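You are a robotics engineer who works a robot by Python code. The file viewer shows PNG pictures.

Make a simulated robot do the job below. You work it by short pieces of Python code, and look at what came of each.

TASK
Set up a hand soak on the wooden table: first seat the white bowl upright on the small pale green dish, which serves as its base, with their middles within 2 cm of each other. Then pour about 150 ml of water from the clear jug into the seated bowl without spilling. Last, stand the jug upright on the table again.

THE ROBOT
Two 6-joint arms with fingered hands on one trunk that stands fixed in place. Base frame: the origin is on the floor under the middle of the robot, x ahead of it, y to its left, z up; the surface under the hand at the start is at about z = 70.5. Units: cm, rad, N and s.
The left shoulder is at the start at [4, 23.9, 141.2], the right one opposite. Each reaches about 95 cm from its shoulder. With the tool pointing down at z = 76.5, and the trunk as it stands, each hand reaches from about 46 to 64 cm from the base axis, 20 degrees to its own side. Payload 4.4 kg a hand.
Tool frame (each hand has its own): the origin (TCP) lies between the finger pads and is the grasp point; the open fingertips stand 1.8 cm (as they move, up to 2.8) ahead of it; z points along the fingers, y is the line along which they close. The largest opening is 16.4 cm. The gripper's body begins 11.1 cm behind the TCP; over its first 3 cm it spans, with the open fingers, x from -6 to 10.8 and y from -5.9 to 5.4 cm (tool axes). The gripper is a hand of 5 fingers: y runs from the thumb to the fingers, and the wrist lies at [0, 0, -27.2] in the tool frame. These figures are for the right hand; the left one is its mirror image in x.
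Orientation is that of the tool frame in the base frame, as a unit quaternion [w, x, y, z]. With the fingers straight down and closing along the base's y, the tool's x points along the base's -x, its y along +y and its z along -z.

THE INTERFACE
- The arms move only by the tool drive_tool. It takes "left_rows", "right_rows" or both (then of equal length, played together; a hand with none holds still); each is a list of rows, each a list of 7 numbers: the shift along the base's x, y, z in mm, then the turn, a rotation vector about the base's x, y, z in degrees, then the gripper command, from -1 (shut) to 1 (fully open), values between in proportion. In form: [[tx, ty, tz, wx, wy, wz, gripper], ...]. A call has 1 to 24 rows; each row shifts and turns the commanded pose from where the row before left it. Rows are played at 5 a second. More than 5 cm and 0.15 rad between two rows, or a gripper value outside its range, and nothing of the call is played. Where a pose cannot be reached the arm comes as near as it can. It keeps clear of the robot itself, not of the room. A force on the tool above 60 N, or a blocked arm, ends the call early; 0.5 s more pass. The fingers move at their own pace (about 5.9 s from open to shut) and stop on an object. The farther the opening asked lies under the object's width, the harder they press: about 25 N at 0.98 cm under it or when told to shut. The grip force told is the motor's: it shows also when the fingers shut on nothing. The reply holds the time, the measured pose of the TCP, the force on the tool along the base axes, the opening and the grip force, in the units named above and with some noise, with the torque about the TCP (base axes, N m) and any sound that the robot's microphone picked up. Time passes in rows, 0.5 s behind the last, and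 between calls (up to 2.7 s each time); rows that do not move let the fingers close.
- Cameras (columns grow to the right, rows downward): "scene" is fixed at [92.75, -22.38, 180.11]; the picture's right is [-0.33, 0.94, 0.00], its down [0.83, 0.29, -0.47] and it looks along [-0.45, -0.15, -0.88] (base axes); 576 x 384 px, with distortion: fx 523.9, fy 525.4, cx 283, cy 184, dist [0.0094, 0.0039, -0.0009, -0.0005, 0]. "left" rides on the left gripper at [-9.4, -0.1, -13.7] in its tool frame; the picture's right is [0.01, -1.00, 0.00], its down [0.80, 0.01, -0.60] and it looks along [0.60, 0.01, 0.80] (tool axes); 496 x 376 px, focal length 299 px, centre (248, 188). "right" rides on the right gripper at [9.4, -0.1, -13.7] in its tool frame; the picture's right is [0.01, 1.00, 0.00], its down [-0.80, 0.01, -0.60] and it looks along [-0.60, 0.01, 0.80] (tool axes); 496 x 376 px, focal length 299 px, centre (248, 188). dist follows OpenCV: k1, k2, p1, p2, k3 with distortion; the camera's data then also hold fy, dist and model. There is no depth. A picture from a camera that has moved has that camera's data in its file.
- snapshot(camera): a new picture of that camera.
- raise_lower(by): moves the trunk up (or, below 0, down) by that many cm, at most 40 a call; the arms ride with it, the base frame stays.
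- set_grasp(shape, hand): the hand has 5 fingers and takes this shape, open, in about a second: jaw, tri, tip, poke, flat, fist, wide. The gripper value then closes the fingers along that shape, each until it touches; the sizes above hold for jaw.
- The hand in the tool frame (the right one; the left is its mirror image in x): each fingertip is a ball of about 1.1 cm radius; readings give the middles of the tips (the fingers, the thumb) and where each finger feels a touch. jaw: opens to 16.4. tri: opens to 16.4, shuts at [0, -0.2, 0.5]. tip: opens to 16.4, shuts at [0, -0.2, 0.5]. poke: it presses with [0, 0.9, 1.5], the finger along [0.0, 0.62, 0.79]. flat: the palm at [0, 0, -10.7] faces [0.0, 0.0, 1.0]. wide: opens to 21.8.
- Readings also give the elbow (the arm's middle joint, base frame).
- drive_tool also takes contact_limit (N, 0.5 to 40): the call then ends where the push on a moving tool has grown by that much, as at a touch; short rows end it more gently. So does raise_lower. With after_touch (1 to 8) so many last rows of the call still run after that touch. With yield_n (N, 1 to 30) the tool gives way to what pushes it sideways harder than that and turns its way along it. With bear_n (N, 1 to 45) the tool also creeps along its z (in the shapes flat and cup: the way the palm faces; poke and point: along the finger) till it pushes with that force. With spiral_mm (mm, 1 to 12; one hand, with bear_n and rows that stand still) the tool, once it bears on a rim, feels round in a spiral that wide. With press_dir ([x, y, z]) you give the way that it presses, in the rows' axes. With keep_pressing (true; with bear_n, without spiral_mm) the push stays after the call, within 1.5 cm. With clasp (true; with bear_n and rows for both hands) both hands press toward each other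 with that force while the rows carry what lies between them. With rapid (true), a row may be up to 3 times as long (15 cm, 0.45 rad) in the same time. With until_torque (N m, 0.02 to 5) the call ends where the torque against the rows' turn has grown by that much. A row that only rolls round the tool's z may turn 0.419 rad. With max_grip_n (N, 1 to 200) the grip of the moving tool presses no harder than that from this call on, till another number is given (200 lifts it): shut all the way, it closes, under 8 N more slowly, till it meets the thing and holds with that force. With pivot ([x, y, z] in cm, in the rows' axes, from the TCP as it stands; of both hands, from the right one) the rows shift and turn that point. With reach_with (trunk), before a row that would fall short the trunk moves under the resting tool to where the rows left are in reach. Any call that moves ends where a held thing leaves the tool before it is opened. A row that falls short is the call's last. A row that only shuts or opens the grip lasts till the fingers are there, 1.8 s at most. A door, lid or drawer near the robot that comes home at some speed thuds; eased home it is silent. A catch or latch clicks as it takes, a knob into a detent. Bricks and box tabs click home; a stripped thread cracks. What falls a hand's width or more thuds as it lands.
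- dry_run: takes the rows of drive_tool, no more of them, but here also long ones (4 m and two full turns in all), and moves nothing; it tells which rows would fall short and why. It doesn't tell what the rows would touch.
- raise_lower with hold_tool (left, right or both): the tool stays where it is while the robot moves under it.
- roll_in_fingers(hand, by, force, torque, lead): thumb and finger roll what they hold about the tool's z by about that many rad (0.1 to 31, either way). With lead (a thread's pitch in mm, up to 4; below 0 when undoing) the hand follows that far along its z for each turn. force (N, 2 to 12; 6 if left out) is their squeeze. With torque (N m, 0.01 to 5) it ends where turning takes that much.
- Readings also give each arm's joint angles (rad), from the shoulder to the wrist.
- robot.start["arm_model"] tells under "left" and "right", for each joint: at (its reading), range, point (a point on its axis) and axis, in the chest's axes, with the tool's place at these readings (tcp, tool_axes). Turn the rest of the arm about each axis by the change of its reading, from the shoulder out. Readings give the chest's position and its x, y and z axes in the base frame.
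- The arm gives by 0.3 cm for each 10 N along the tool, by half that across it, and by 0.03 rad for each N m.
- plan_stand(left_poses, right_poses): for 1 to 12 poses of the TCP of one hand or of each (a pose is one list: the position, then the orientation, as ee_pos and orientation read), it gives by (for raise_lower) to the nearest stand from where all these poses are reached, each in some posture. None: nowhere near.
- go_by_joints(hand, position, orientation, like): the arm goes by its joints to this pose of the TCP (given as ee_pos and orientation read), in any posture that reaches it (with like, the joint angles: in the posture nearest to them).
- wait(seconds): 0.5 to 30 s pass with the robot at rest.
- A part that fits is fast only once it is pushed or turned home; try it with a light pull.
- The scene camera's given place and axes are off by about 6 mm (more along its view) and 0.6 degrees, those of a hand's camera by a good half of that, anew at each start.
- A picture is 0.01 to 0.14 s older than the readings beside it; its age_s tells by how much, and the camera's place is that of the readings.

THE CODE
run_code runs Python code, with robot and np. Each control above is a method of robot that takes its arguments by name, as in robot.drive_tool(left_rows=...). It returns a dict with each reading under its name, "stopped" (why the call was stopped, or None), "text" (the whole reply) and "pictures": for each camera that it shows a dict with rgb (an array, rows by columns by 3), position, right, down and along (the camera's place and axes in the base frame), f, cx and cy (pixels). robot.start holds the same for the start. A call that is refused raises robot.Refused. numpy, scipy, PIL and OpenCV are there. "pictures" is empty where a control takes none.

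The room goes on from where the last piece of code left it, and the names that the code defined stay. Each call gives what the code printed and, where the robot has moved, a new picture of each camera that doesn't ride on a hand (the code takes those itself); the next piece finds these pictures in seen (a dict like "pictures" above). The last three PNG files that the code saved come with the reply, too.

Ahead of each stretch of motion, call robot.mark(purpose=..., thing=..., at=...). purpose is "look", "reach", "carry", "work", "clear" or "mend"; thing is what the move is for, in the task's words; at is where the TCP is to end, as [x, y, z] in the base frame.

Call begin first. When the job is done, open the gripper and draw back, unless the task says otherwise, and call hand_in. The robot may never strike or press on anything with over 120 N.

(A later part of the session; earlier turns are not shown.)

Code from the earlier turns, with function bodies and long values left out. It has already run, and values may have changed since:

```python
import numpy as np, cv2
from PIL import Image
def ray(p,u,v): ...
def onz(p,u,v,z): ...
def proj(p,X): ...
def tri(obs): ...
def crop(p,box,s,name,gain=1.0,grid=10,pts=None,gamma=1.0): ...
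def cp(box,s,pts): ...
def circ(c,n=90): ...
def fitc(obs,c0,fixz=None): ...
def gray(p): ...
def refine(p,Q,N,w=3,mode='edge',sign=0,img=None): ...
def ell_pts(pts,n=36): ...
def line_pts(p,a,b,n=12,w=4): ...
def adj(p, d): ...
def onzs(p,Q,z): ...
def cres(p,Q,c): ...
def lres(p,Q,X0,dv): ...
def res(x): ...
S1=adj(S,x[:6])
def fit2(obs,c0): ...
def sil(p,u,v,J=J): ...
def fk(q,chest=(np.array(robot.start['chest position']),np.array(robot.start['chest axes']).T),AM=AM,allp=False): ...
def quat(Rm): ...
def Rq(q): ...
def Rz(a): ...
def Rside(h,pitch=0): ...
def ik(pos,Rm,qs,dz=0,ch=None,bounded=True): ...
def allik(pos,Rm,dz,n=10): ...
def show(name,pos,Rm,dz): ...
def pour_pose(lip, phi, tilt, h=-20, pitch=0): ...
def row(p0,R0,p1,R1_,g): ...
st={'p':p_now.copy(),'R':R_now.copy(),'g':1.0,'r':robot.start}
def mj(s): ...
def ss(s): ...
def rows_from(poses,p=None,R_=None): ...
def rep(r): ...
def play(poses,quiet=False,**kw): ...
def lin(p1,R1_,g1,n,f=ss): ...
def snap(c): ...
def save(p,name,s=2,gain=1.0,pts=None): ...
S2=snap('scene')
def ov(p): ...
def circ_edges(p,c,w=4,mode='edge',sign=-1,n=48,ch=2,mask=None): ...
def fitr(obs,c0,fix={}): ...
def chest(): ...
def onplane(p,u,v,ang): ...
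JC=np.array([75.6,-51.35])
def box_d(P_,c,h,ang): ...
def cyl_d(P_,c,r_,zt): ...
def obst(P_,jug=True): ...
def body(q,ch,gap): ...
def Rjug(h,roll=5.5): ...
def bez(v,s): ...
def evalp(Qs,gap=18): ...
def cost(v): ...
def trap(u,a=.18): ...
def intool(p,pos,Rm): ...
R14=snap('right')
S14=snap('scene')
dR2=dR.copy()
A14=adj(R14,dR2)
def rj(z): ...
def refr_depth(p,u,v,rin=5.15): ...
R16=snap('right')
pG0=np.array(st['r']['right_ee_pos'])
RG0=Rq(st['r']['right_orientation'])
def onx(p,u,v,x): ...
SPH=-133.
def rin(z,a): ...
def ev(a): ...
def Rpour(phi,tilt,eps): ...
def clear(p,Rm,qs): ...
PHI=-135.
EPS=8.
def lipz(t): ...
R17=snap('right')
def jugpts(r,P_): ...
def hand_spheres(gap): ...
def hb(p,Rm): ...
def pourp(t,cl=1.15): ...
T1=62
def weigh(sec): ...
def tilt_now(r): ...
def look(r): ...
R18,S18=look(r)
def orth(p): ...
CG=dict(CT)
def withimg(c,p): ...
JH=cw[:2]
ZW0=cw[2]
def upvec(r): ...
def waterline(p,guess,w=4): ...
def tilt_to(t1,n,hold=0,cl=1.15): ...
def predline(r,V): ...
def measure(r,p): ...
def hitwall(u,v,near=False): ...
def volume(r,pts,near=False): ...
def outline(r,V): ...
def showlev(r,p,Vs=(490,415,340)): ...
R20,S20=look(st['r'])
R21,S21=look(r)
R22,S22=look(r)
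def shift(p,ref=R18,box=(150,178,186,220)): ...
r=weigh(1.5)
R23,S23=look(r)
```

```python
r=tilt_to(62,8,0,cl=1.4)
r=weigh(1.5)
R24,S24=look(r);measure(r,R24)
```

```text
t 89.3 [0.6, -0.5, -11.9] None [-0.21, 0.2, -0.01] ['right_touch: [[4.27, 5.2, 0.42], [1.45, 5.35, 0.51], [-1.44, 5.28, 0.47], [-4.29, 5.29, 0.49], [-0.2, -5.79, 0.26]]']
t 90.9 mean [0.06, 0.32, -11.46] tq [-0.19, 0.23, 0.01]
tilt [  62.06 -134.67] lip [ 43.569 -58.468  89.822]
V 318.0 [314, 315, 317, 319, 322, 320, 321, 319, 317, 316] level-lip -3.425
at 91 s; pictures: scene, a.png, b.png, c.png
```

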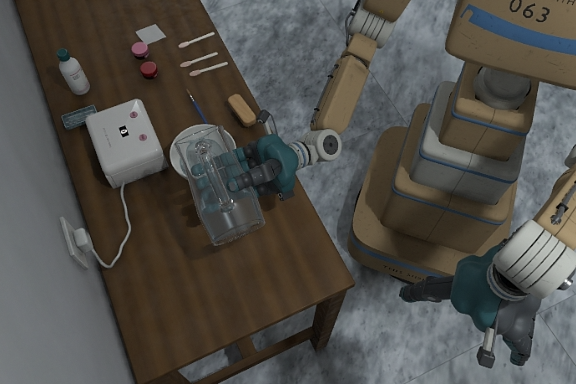

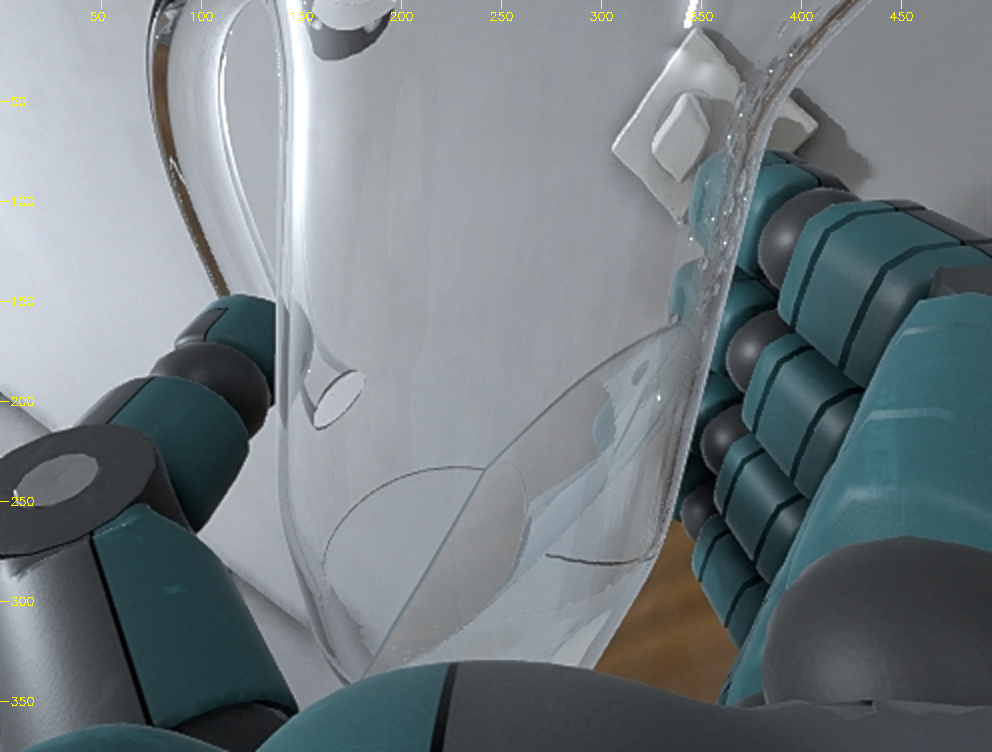

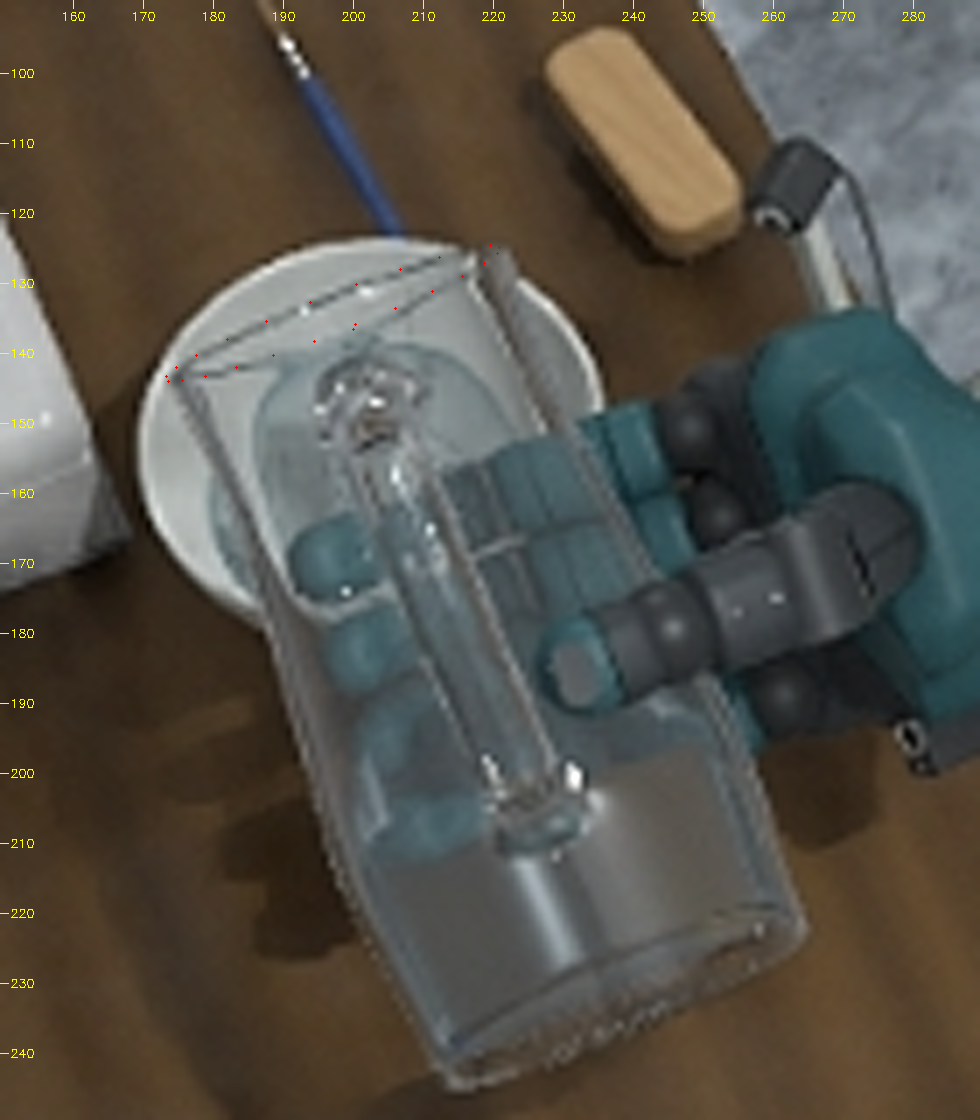

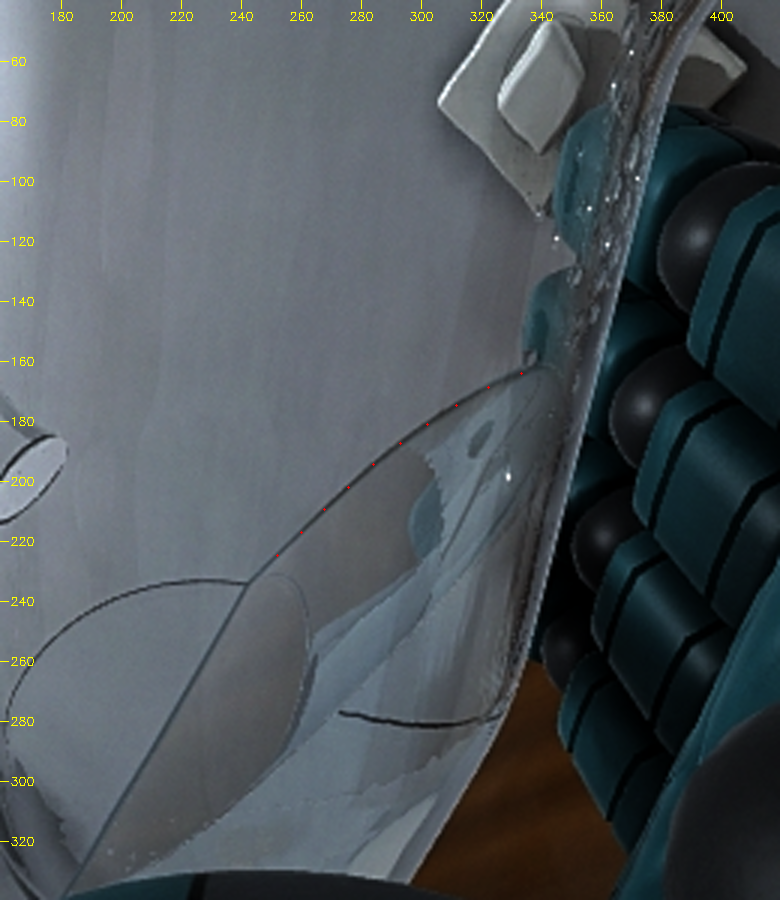

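```python
robot.mark(purpose='carry',thing='clear jug',at=[float(v) for v in pG0])
pE=st['p'].copy();p0=pG0+[0,0,0.9];n=24;psB=[];q=np.array(st['r']['right_joint angles']);mn=9
for s in 1-np.arange(1,n+1)/n:
    p=p0+(pE-p0)*ss((s-.04)/.96);p[2]=p0[2]+(pE[2]-p0[2])*(1-(1-min(s/.7,1))**2)*min(1,.5+s*4)
    tl=T1*float(trap((s-.2)/.8,.3));Rm=Rpour(SPH+EPS+(PHI-SPH-EPS)*ss(s),tl,EPS);psB.append((p,Rm,-1))
    q,e,c,cj=clear(p,Rm,q);mn=min(mn,min(c.values()),min(cj.values()))
print(mn,np.array([p[0] for p in psB[-7:]]))
d=robot.dry_run(right_rows=rows_from(psB))['text'];print(d[:60])
if mn>.7 and d.startswith('every'):
    r=play(psB,quiet=True);print(r['right_ee_pos'],r['right_contact_force'],tilt_now(r))
    R25=snap('right');r25=r
    if not r['stopped']:
        r=play([(p0-[0,0,.15*i],RG0,-1) for i in range(1,12)],contact_limit=10)
R26=snap('right')
save(R26,'a.png',3,1.3,[((255,0,0),proj(CG,circ([*JH,ZW0-dz_,5.6-.03*dz_]))) for dz_ in (0,1.53)])
```

```text
0.9 [[ 72.888 -51.447  86.459]
 [ 73.822 -51.499  85.792]
 [ 74.589 -51.541  85.065]
 [ 75.168 -51.572  84.28 ]
 [ 75.535 -51.593  83.125]
 [ 75.67  -51.6    82.212]
 [ 75.67  -51.6    81.57 ]]
every row is in reach
right fingertips at the last pose, as 
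[75.75, -51.62, 81.48] [0.5, 0.6, -11.8] (np.float64(0.417256103445188), np.float64(-108.39980078817418))
t: 98.7
right_ee_pos: [75.83, -51.62, 80.69]
right_orientation: [0.116, 0.706, -0.046, 0.697]
right_contact_force: [-0.9, -0.1, -4.5]
right_wrist_torque: [-0.16, -0.01, 0.01]
right_finger_gap: 10.47
right_grip_force: 25.1
right_shape: wide
right_fingertips: [[4.31, 6.11, 0.66], [1.45, 6.08, 0.66], [-1.31, 6.04, 0.63], [-4.33, 6.1, 0.55], [0.0, -6.89, 0.37]]
right_touch: [[4.3, 5.2, 0.54], [1.42, 5.23, 0.62], [-1.4, 5.16, 0.53], [-4.17, 5.23, 0.61], [-0.23, -5.76, 0.33]]
right_joint angles: [0.431, 0.426, 0.0, 0.731, 0.469, 0.382, 1.45]
right_elbow: [20.37, -37.56, 95.88]
right joints allow a turn about the tool's z of: [1.396, -4.363]
trunk travel left (down, up): [-49.2, 25.0]
chest position: [1.6, -0.39, 123.91]
chest axes: [[0.9996, 0.0002, -0.0296], [-0.0001, 1.0, 0.0033], [0.0296, -0.0033, 0.9996]]
stopped in row 10 (right hand): the force on the tool changed by as much as was asked; the commanded pose now lies on the row's line, as far along as the tool got
at 99 s; pictures: scene, a.png
```

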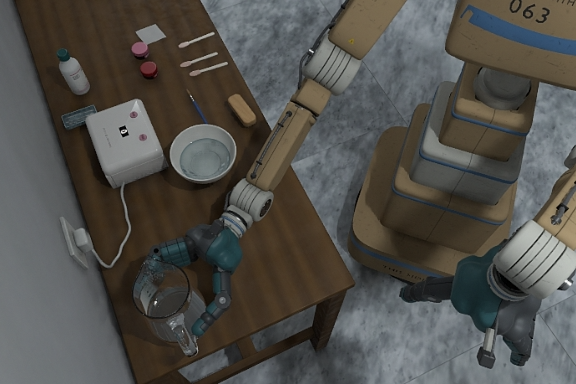

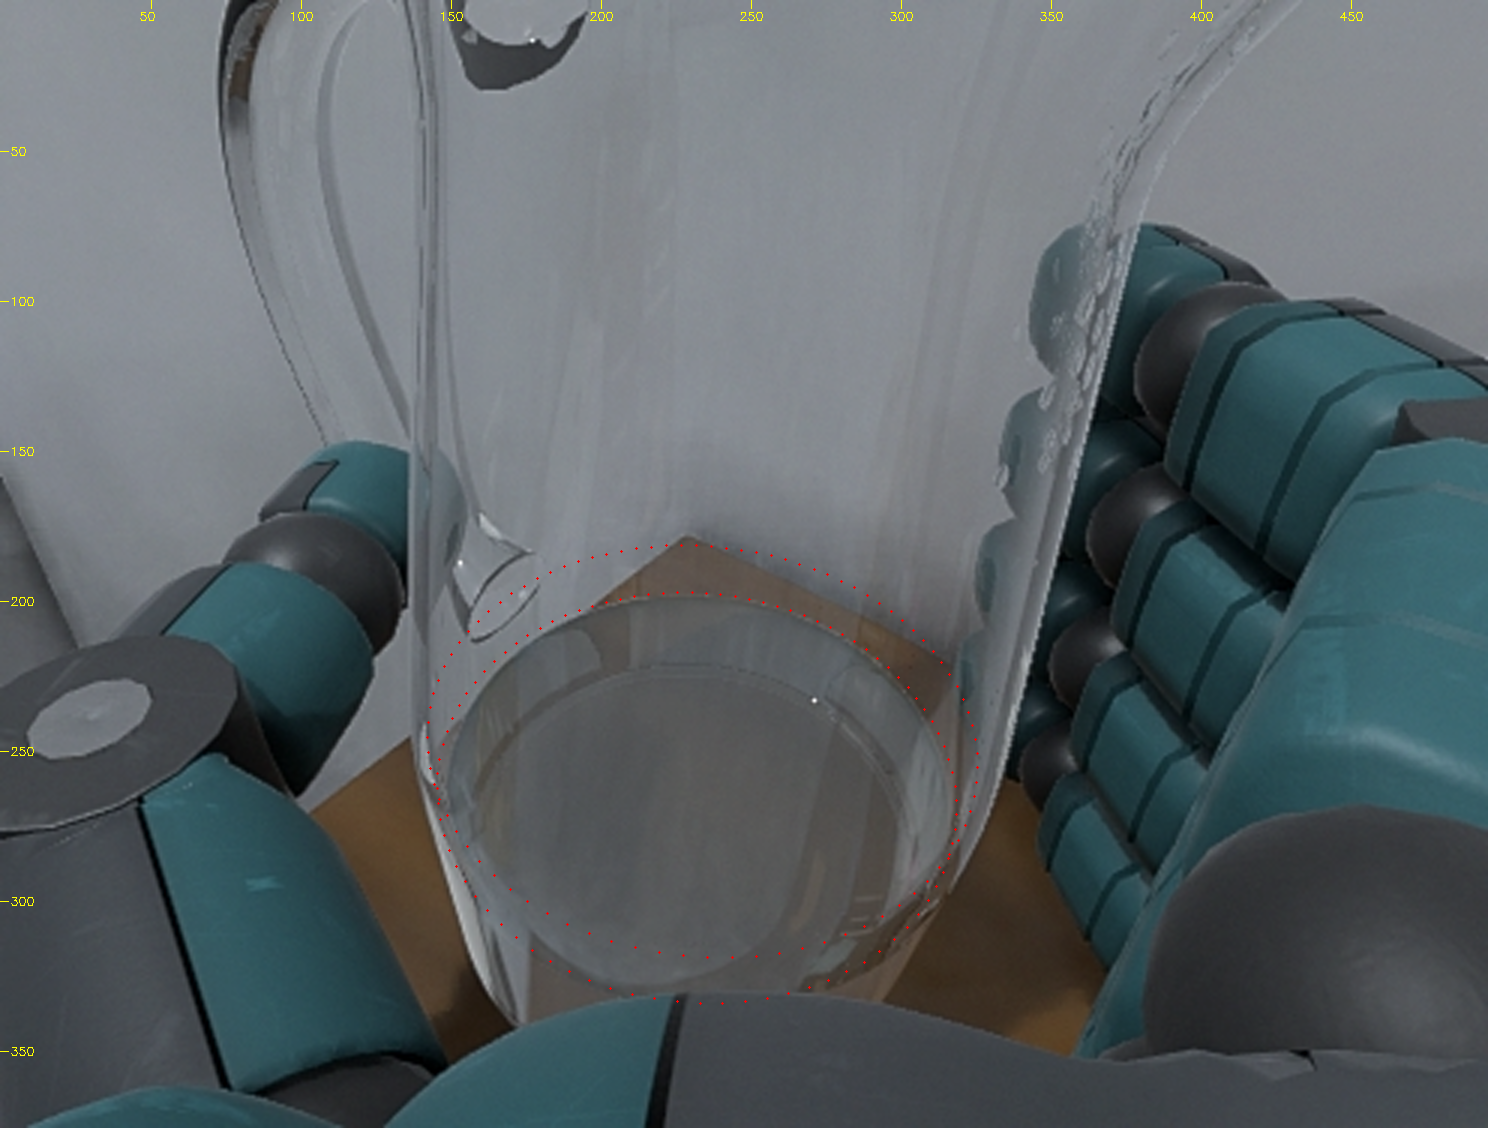

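```python
st['R']=RG0;pS=st['p']-[0,0,.1];zt=RG0[:,2].copy();zt[2]=0
pEnd=pS-15*zt+[0,3,9]
robot.mark(purpose='clear',thing='clear jug',at=[float(v) for v in pEnd])
r=play([(pS,RG0,-1),(pS,RG0,0.5)],quiet=True);print(r['right_finger_gap'],r['right_contact_force'],'right_touch' in r['text'])
n=12;ps=[];q=np.array(r['right_joint angles'])
for s in np.arange(1,n+1)/n:
    w=ss(s);p=pS-15*zt*w+np.array([0,3,0])*ss((w-.4)/.6)+np.array([0,0,9])*w**2;ps.append((p,RG0,0.5))
    q,e,c,_=clear(p,RG0,q)
    print(round(min(c.values()),1),end=' ')
d=robot.dry_run(right_rows=rows_from(ps))['text'];print(d[:30])
if r['right_finger_gap']>14 and 'right_touch' not in r['text'] and d.startswith('every'):
    r=play(ps)
R27=snap('right');S27=snap('scene')
save(R27,'a.png',2,1.3)
crop(S27,(110,90,300,370),4,'b.png',1.4,pts=[((255,0,0),proj(S1,circ(c,30))) for c in ([41.5,-60.45,79.8,7.42],[*JC,91.7,4.95])])
crop(S27,(150,105,260,205),9,'c.png',1.4)
```

```text
16.41 [-0.1, 0.1, -0.4] False
1.6 1.6 1.8 2.2 2.9 3.9 4.8 5.2 6.0 6.8 7.2 7.3 every row is in reach
right fi
t: 103.3
right_ee_pos: [61.09, -45.25, 89.47]
right_orientation: [0.116, 0.707, -0.046, 0.696]
right_contact_force: [-0.2, 1.3, -0.2]
right_wrist_torque: [-0.02, 0.0, 0.02]
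right_finger_gap: 16.37
right_grip_force: 0.0
right_shape: wide
right_fingertips: [[4.31, 9.26, 0.62], [1.38, 9.34, 0.72], [-1.41, 9.34, 0.64], [-4.22, 9.3, 0.74], [0.02, -9.56, 0.34]]
right_joint angles: [-0.098, 0.422, 0.0, 1.738, 2.112, 0.271, -0.225]
right_elbow: [0.97, -38.77, 91.78]
right joints allow a turn about the tool's z of: [3.142, -2.793]
trunk travel left (down, up): [-49.2, 25.0]
chest position: [1.28, -0.34, 123.87]
chest axes: [[0.9996, 0.0001, -0.0275], [0.0, 1.0, 0.0028], [0.0275, -0.0028, 0.9996]]
at 103 s; pictures: scene, a.png, b.png, c.png
```

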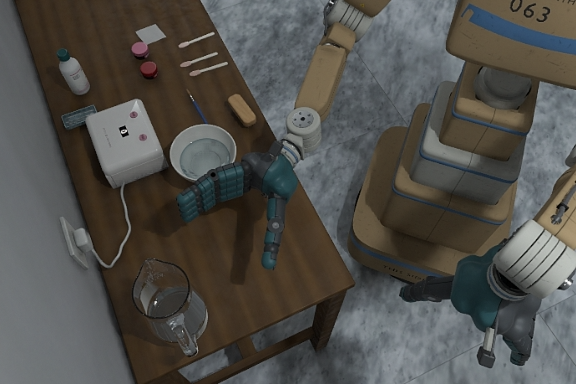

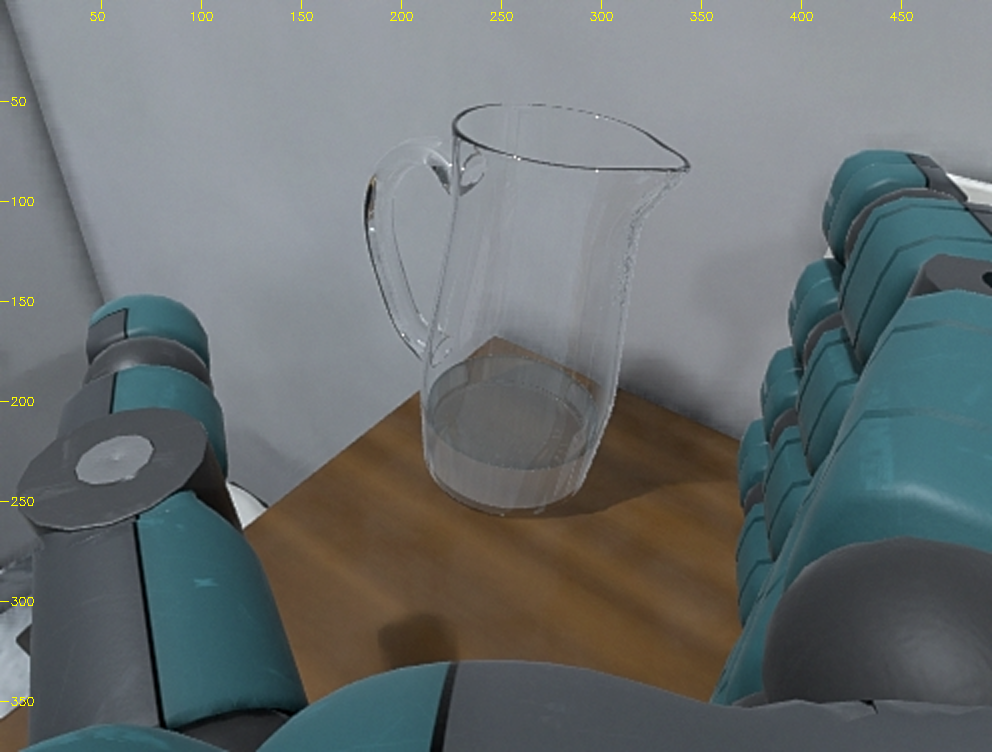

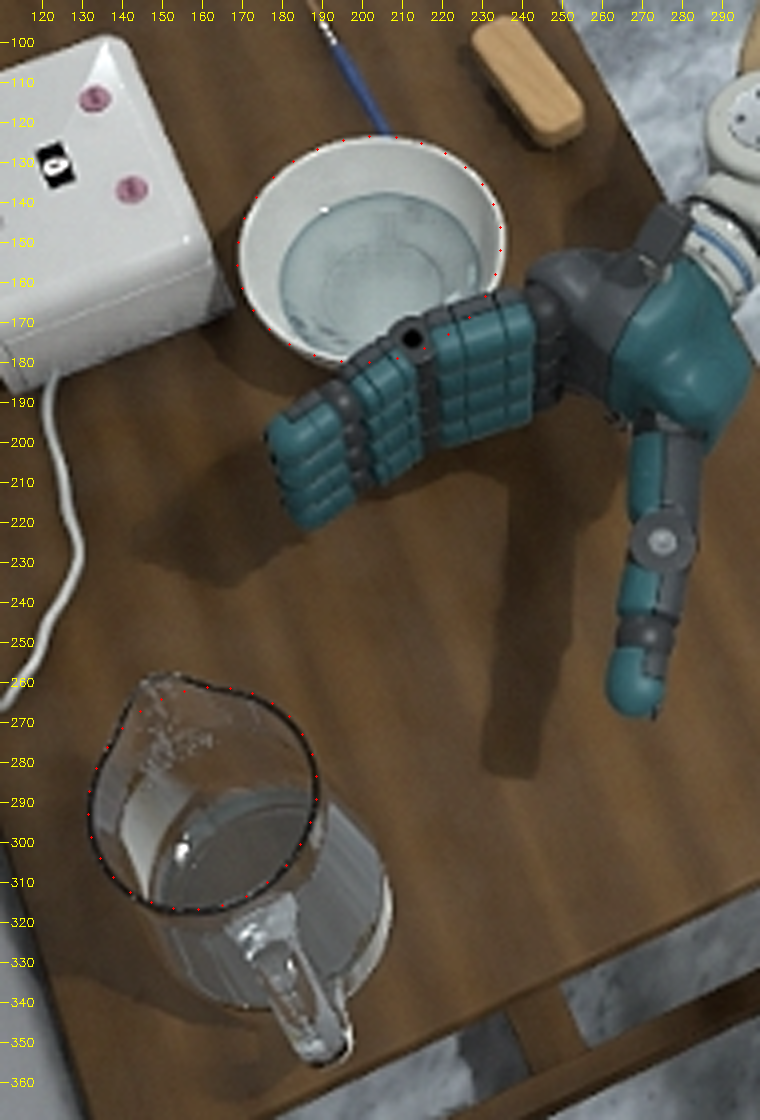

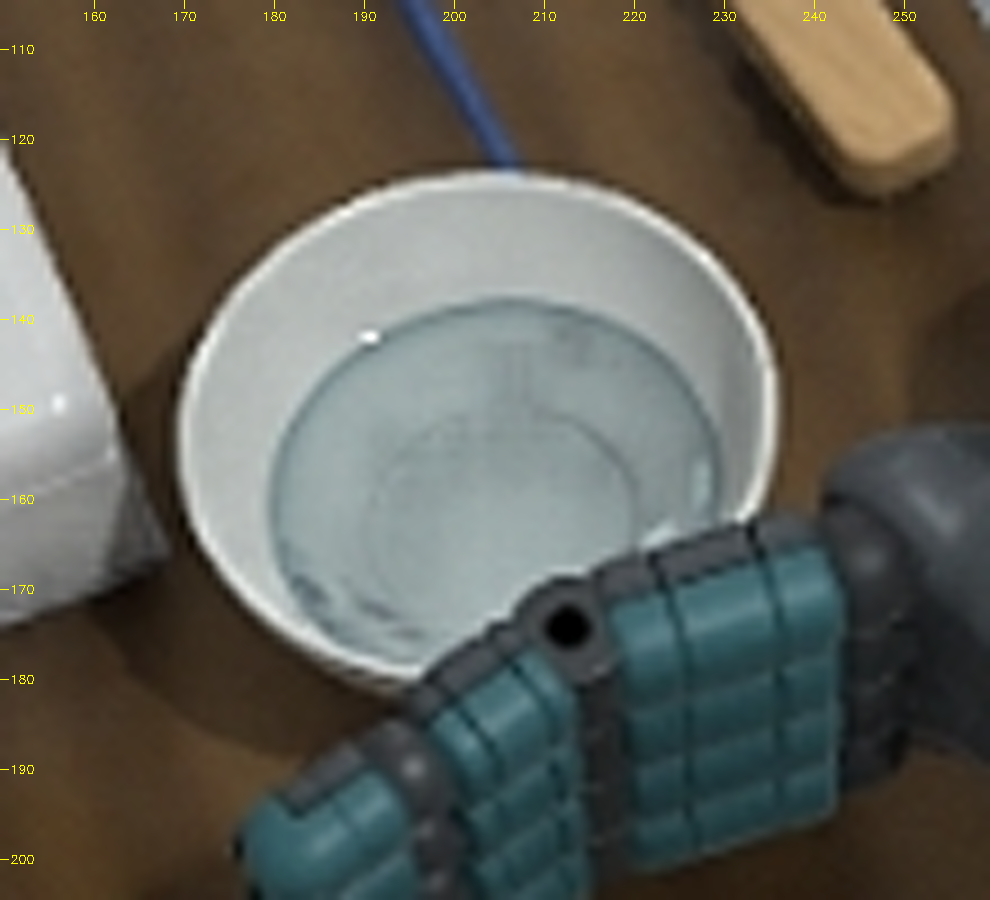

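```python
cb_,e=fitr([(S1,circ_edges(withimg(S1,S27),[41.5,-60.45,79.8,7.42],w=3,mask=lambda Q:Q[:,1]<160))],[41.5,-60.45,79.8,7.42],{2:79.8});print('bowl',cb_,'off dish',np.linalg.norm(cb_[:2]-[41.44,-60.58]))
wb=np.array(cp((150,105,260,205),9,[(270,515),(290,425),(350,352),(430,310),(510,298),(600,313),(680,370),(722,480),(290,590)]))
cw_,e=fitr([(S1,wb)],[41.5,-60.45,76,5.6],{0:cb_[0],1:cb_[1]});h=cw_[2]-73.95
print('water',cw_,e,'ml',np.pi*h*(3.5**2+4*((3.5+cw_[3])/2+.25)**2+cw_[3]**2)/6)
Image.fromarray(np.hstack([S2['rgb'][:,:360],S27['rgb'][:,:360]])).resize((1584,845),Image.LANCZOS).save('a.png')
```

```text
bowl [ 41.487 -60.276  79.8     7.504] off dish 0.30812472493850945
water [ 41.487 -60.276  76.447   5.806] 0.04 ml 185.798860805818
at 103 s; pictures: a.png
```

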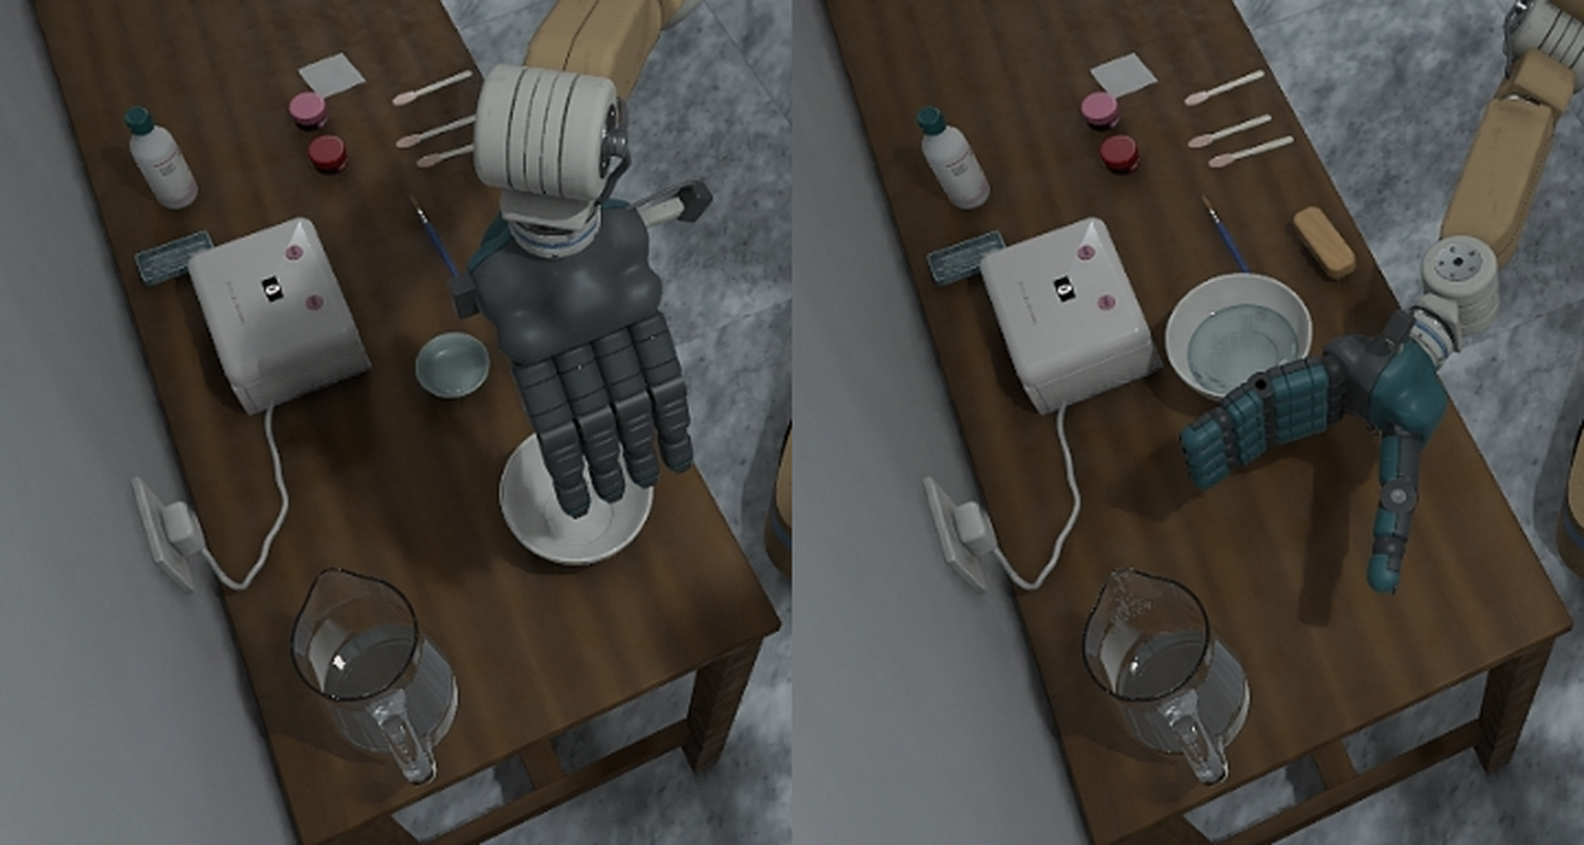

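```python
P14=withimg(S1,S14)
c14,_=fitr([(S1,circ_edges(P14,[41.5,-60.45,79.8,7.42],w=3,mask=lambda Q:Q[:,1]<160))],[41.5,-60.45,79.8,7.42],{2:79.8})
ring=circ_edges(P14,[c14[0],c14[1],74.1,3.5],w=2.5,mode='min',mask=lambda Q:Q[:,1]<170)
cr,e=fitr([(S1,ring)],[41.5,-60.3,74,3.5],{0:c14[0],1:c14[1]});h=cw_[2]-cr[2]
print(c14,cr,e,len(ring),'depth',h,[round(np.pi*h*(cr[3]**2+4*((cr[3]+cw_[3])/2+b)**2+cw_[3]**2)/6) for b in (0,.15,.25)])
for nm,p,z,r_ in (('before',R16,ZW0,5.6),('after',R26,ZW0-1.6,5.5)):
    e_=circ_edges(withimg(CG,p),[*JH,z,r_],w=4,mode='min',n=72,mask=lambda Q:Q[:,1]<322)
    print(nm,fitr([(CG,e_)],[*JH,z,r_],{0:75.47}))
for nm,p,A,z,r_ in (('before',R14,A14,76.45,5.6),('after',R27,adj(R27,dR2),74.85,5.5)):
    e_=circ_edges(A,[*JC,z,r_],w=3,mode='min',n=72)
    print(nm,fitr([(A,e_)],[*JC,z,r_],{0:75.6}))
```

```text
[ 41.485 -60.286  79.8     7.499] [ 41.485 -60.286  73.75    3.483] 0.08 22 depth 2.6973209354813292 [187, 195, 200]
before (array([ 75.47 , -51.356,  76.241,   5.613]), 0.56)
after (array([ 75.47 , -51.492,  74.623,   5.519]), 0.87)
before (array([ 75.6  , -51.358,  76.369,   5.478]), 0.28)
after (array([ 75.6  , -51.532,  74.963,   5.433]), 0.77)
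at 103 s; pictures: none, as the robot has not moved
```

Request:
hand_in()

```text
Handed in.
```

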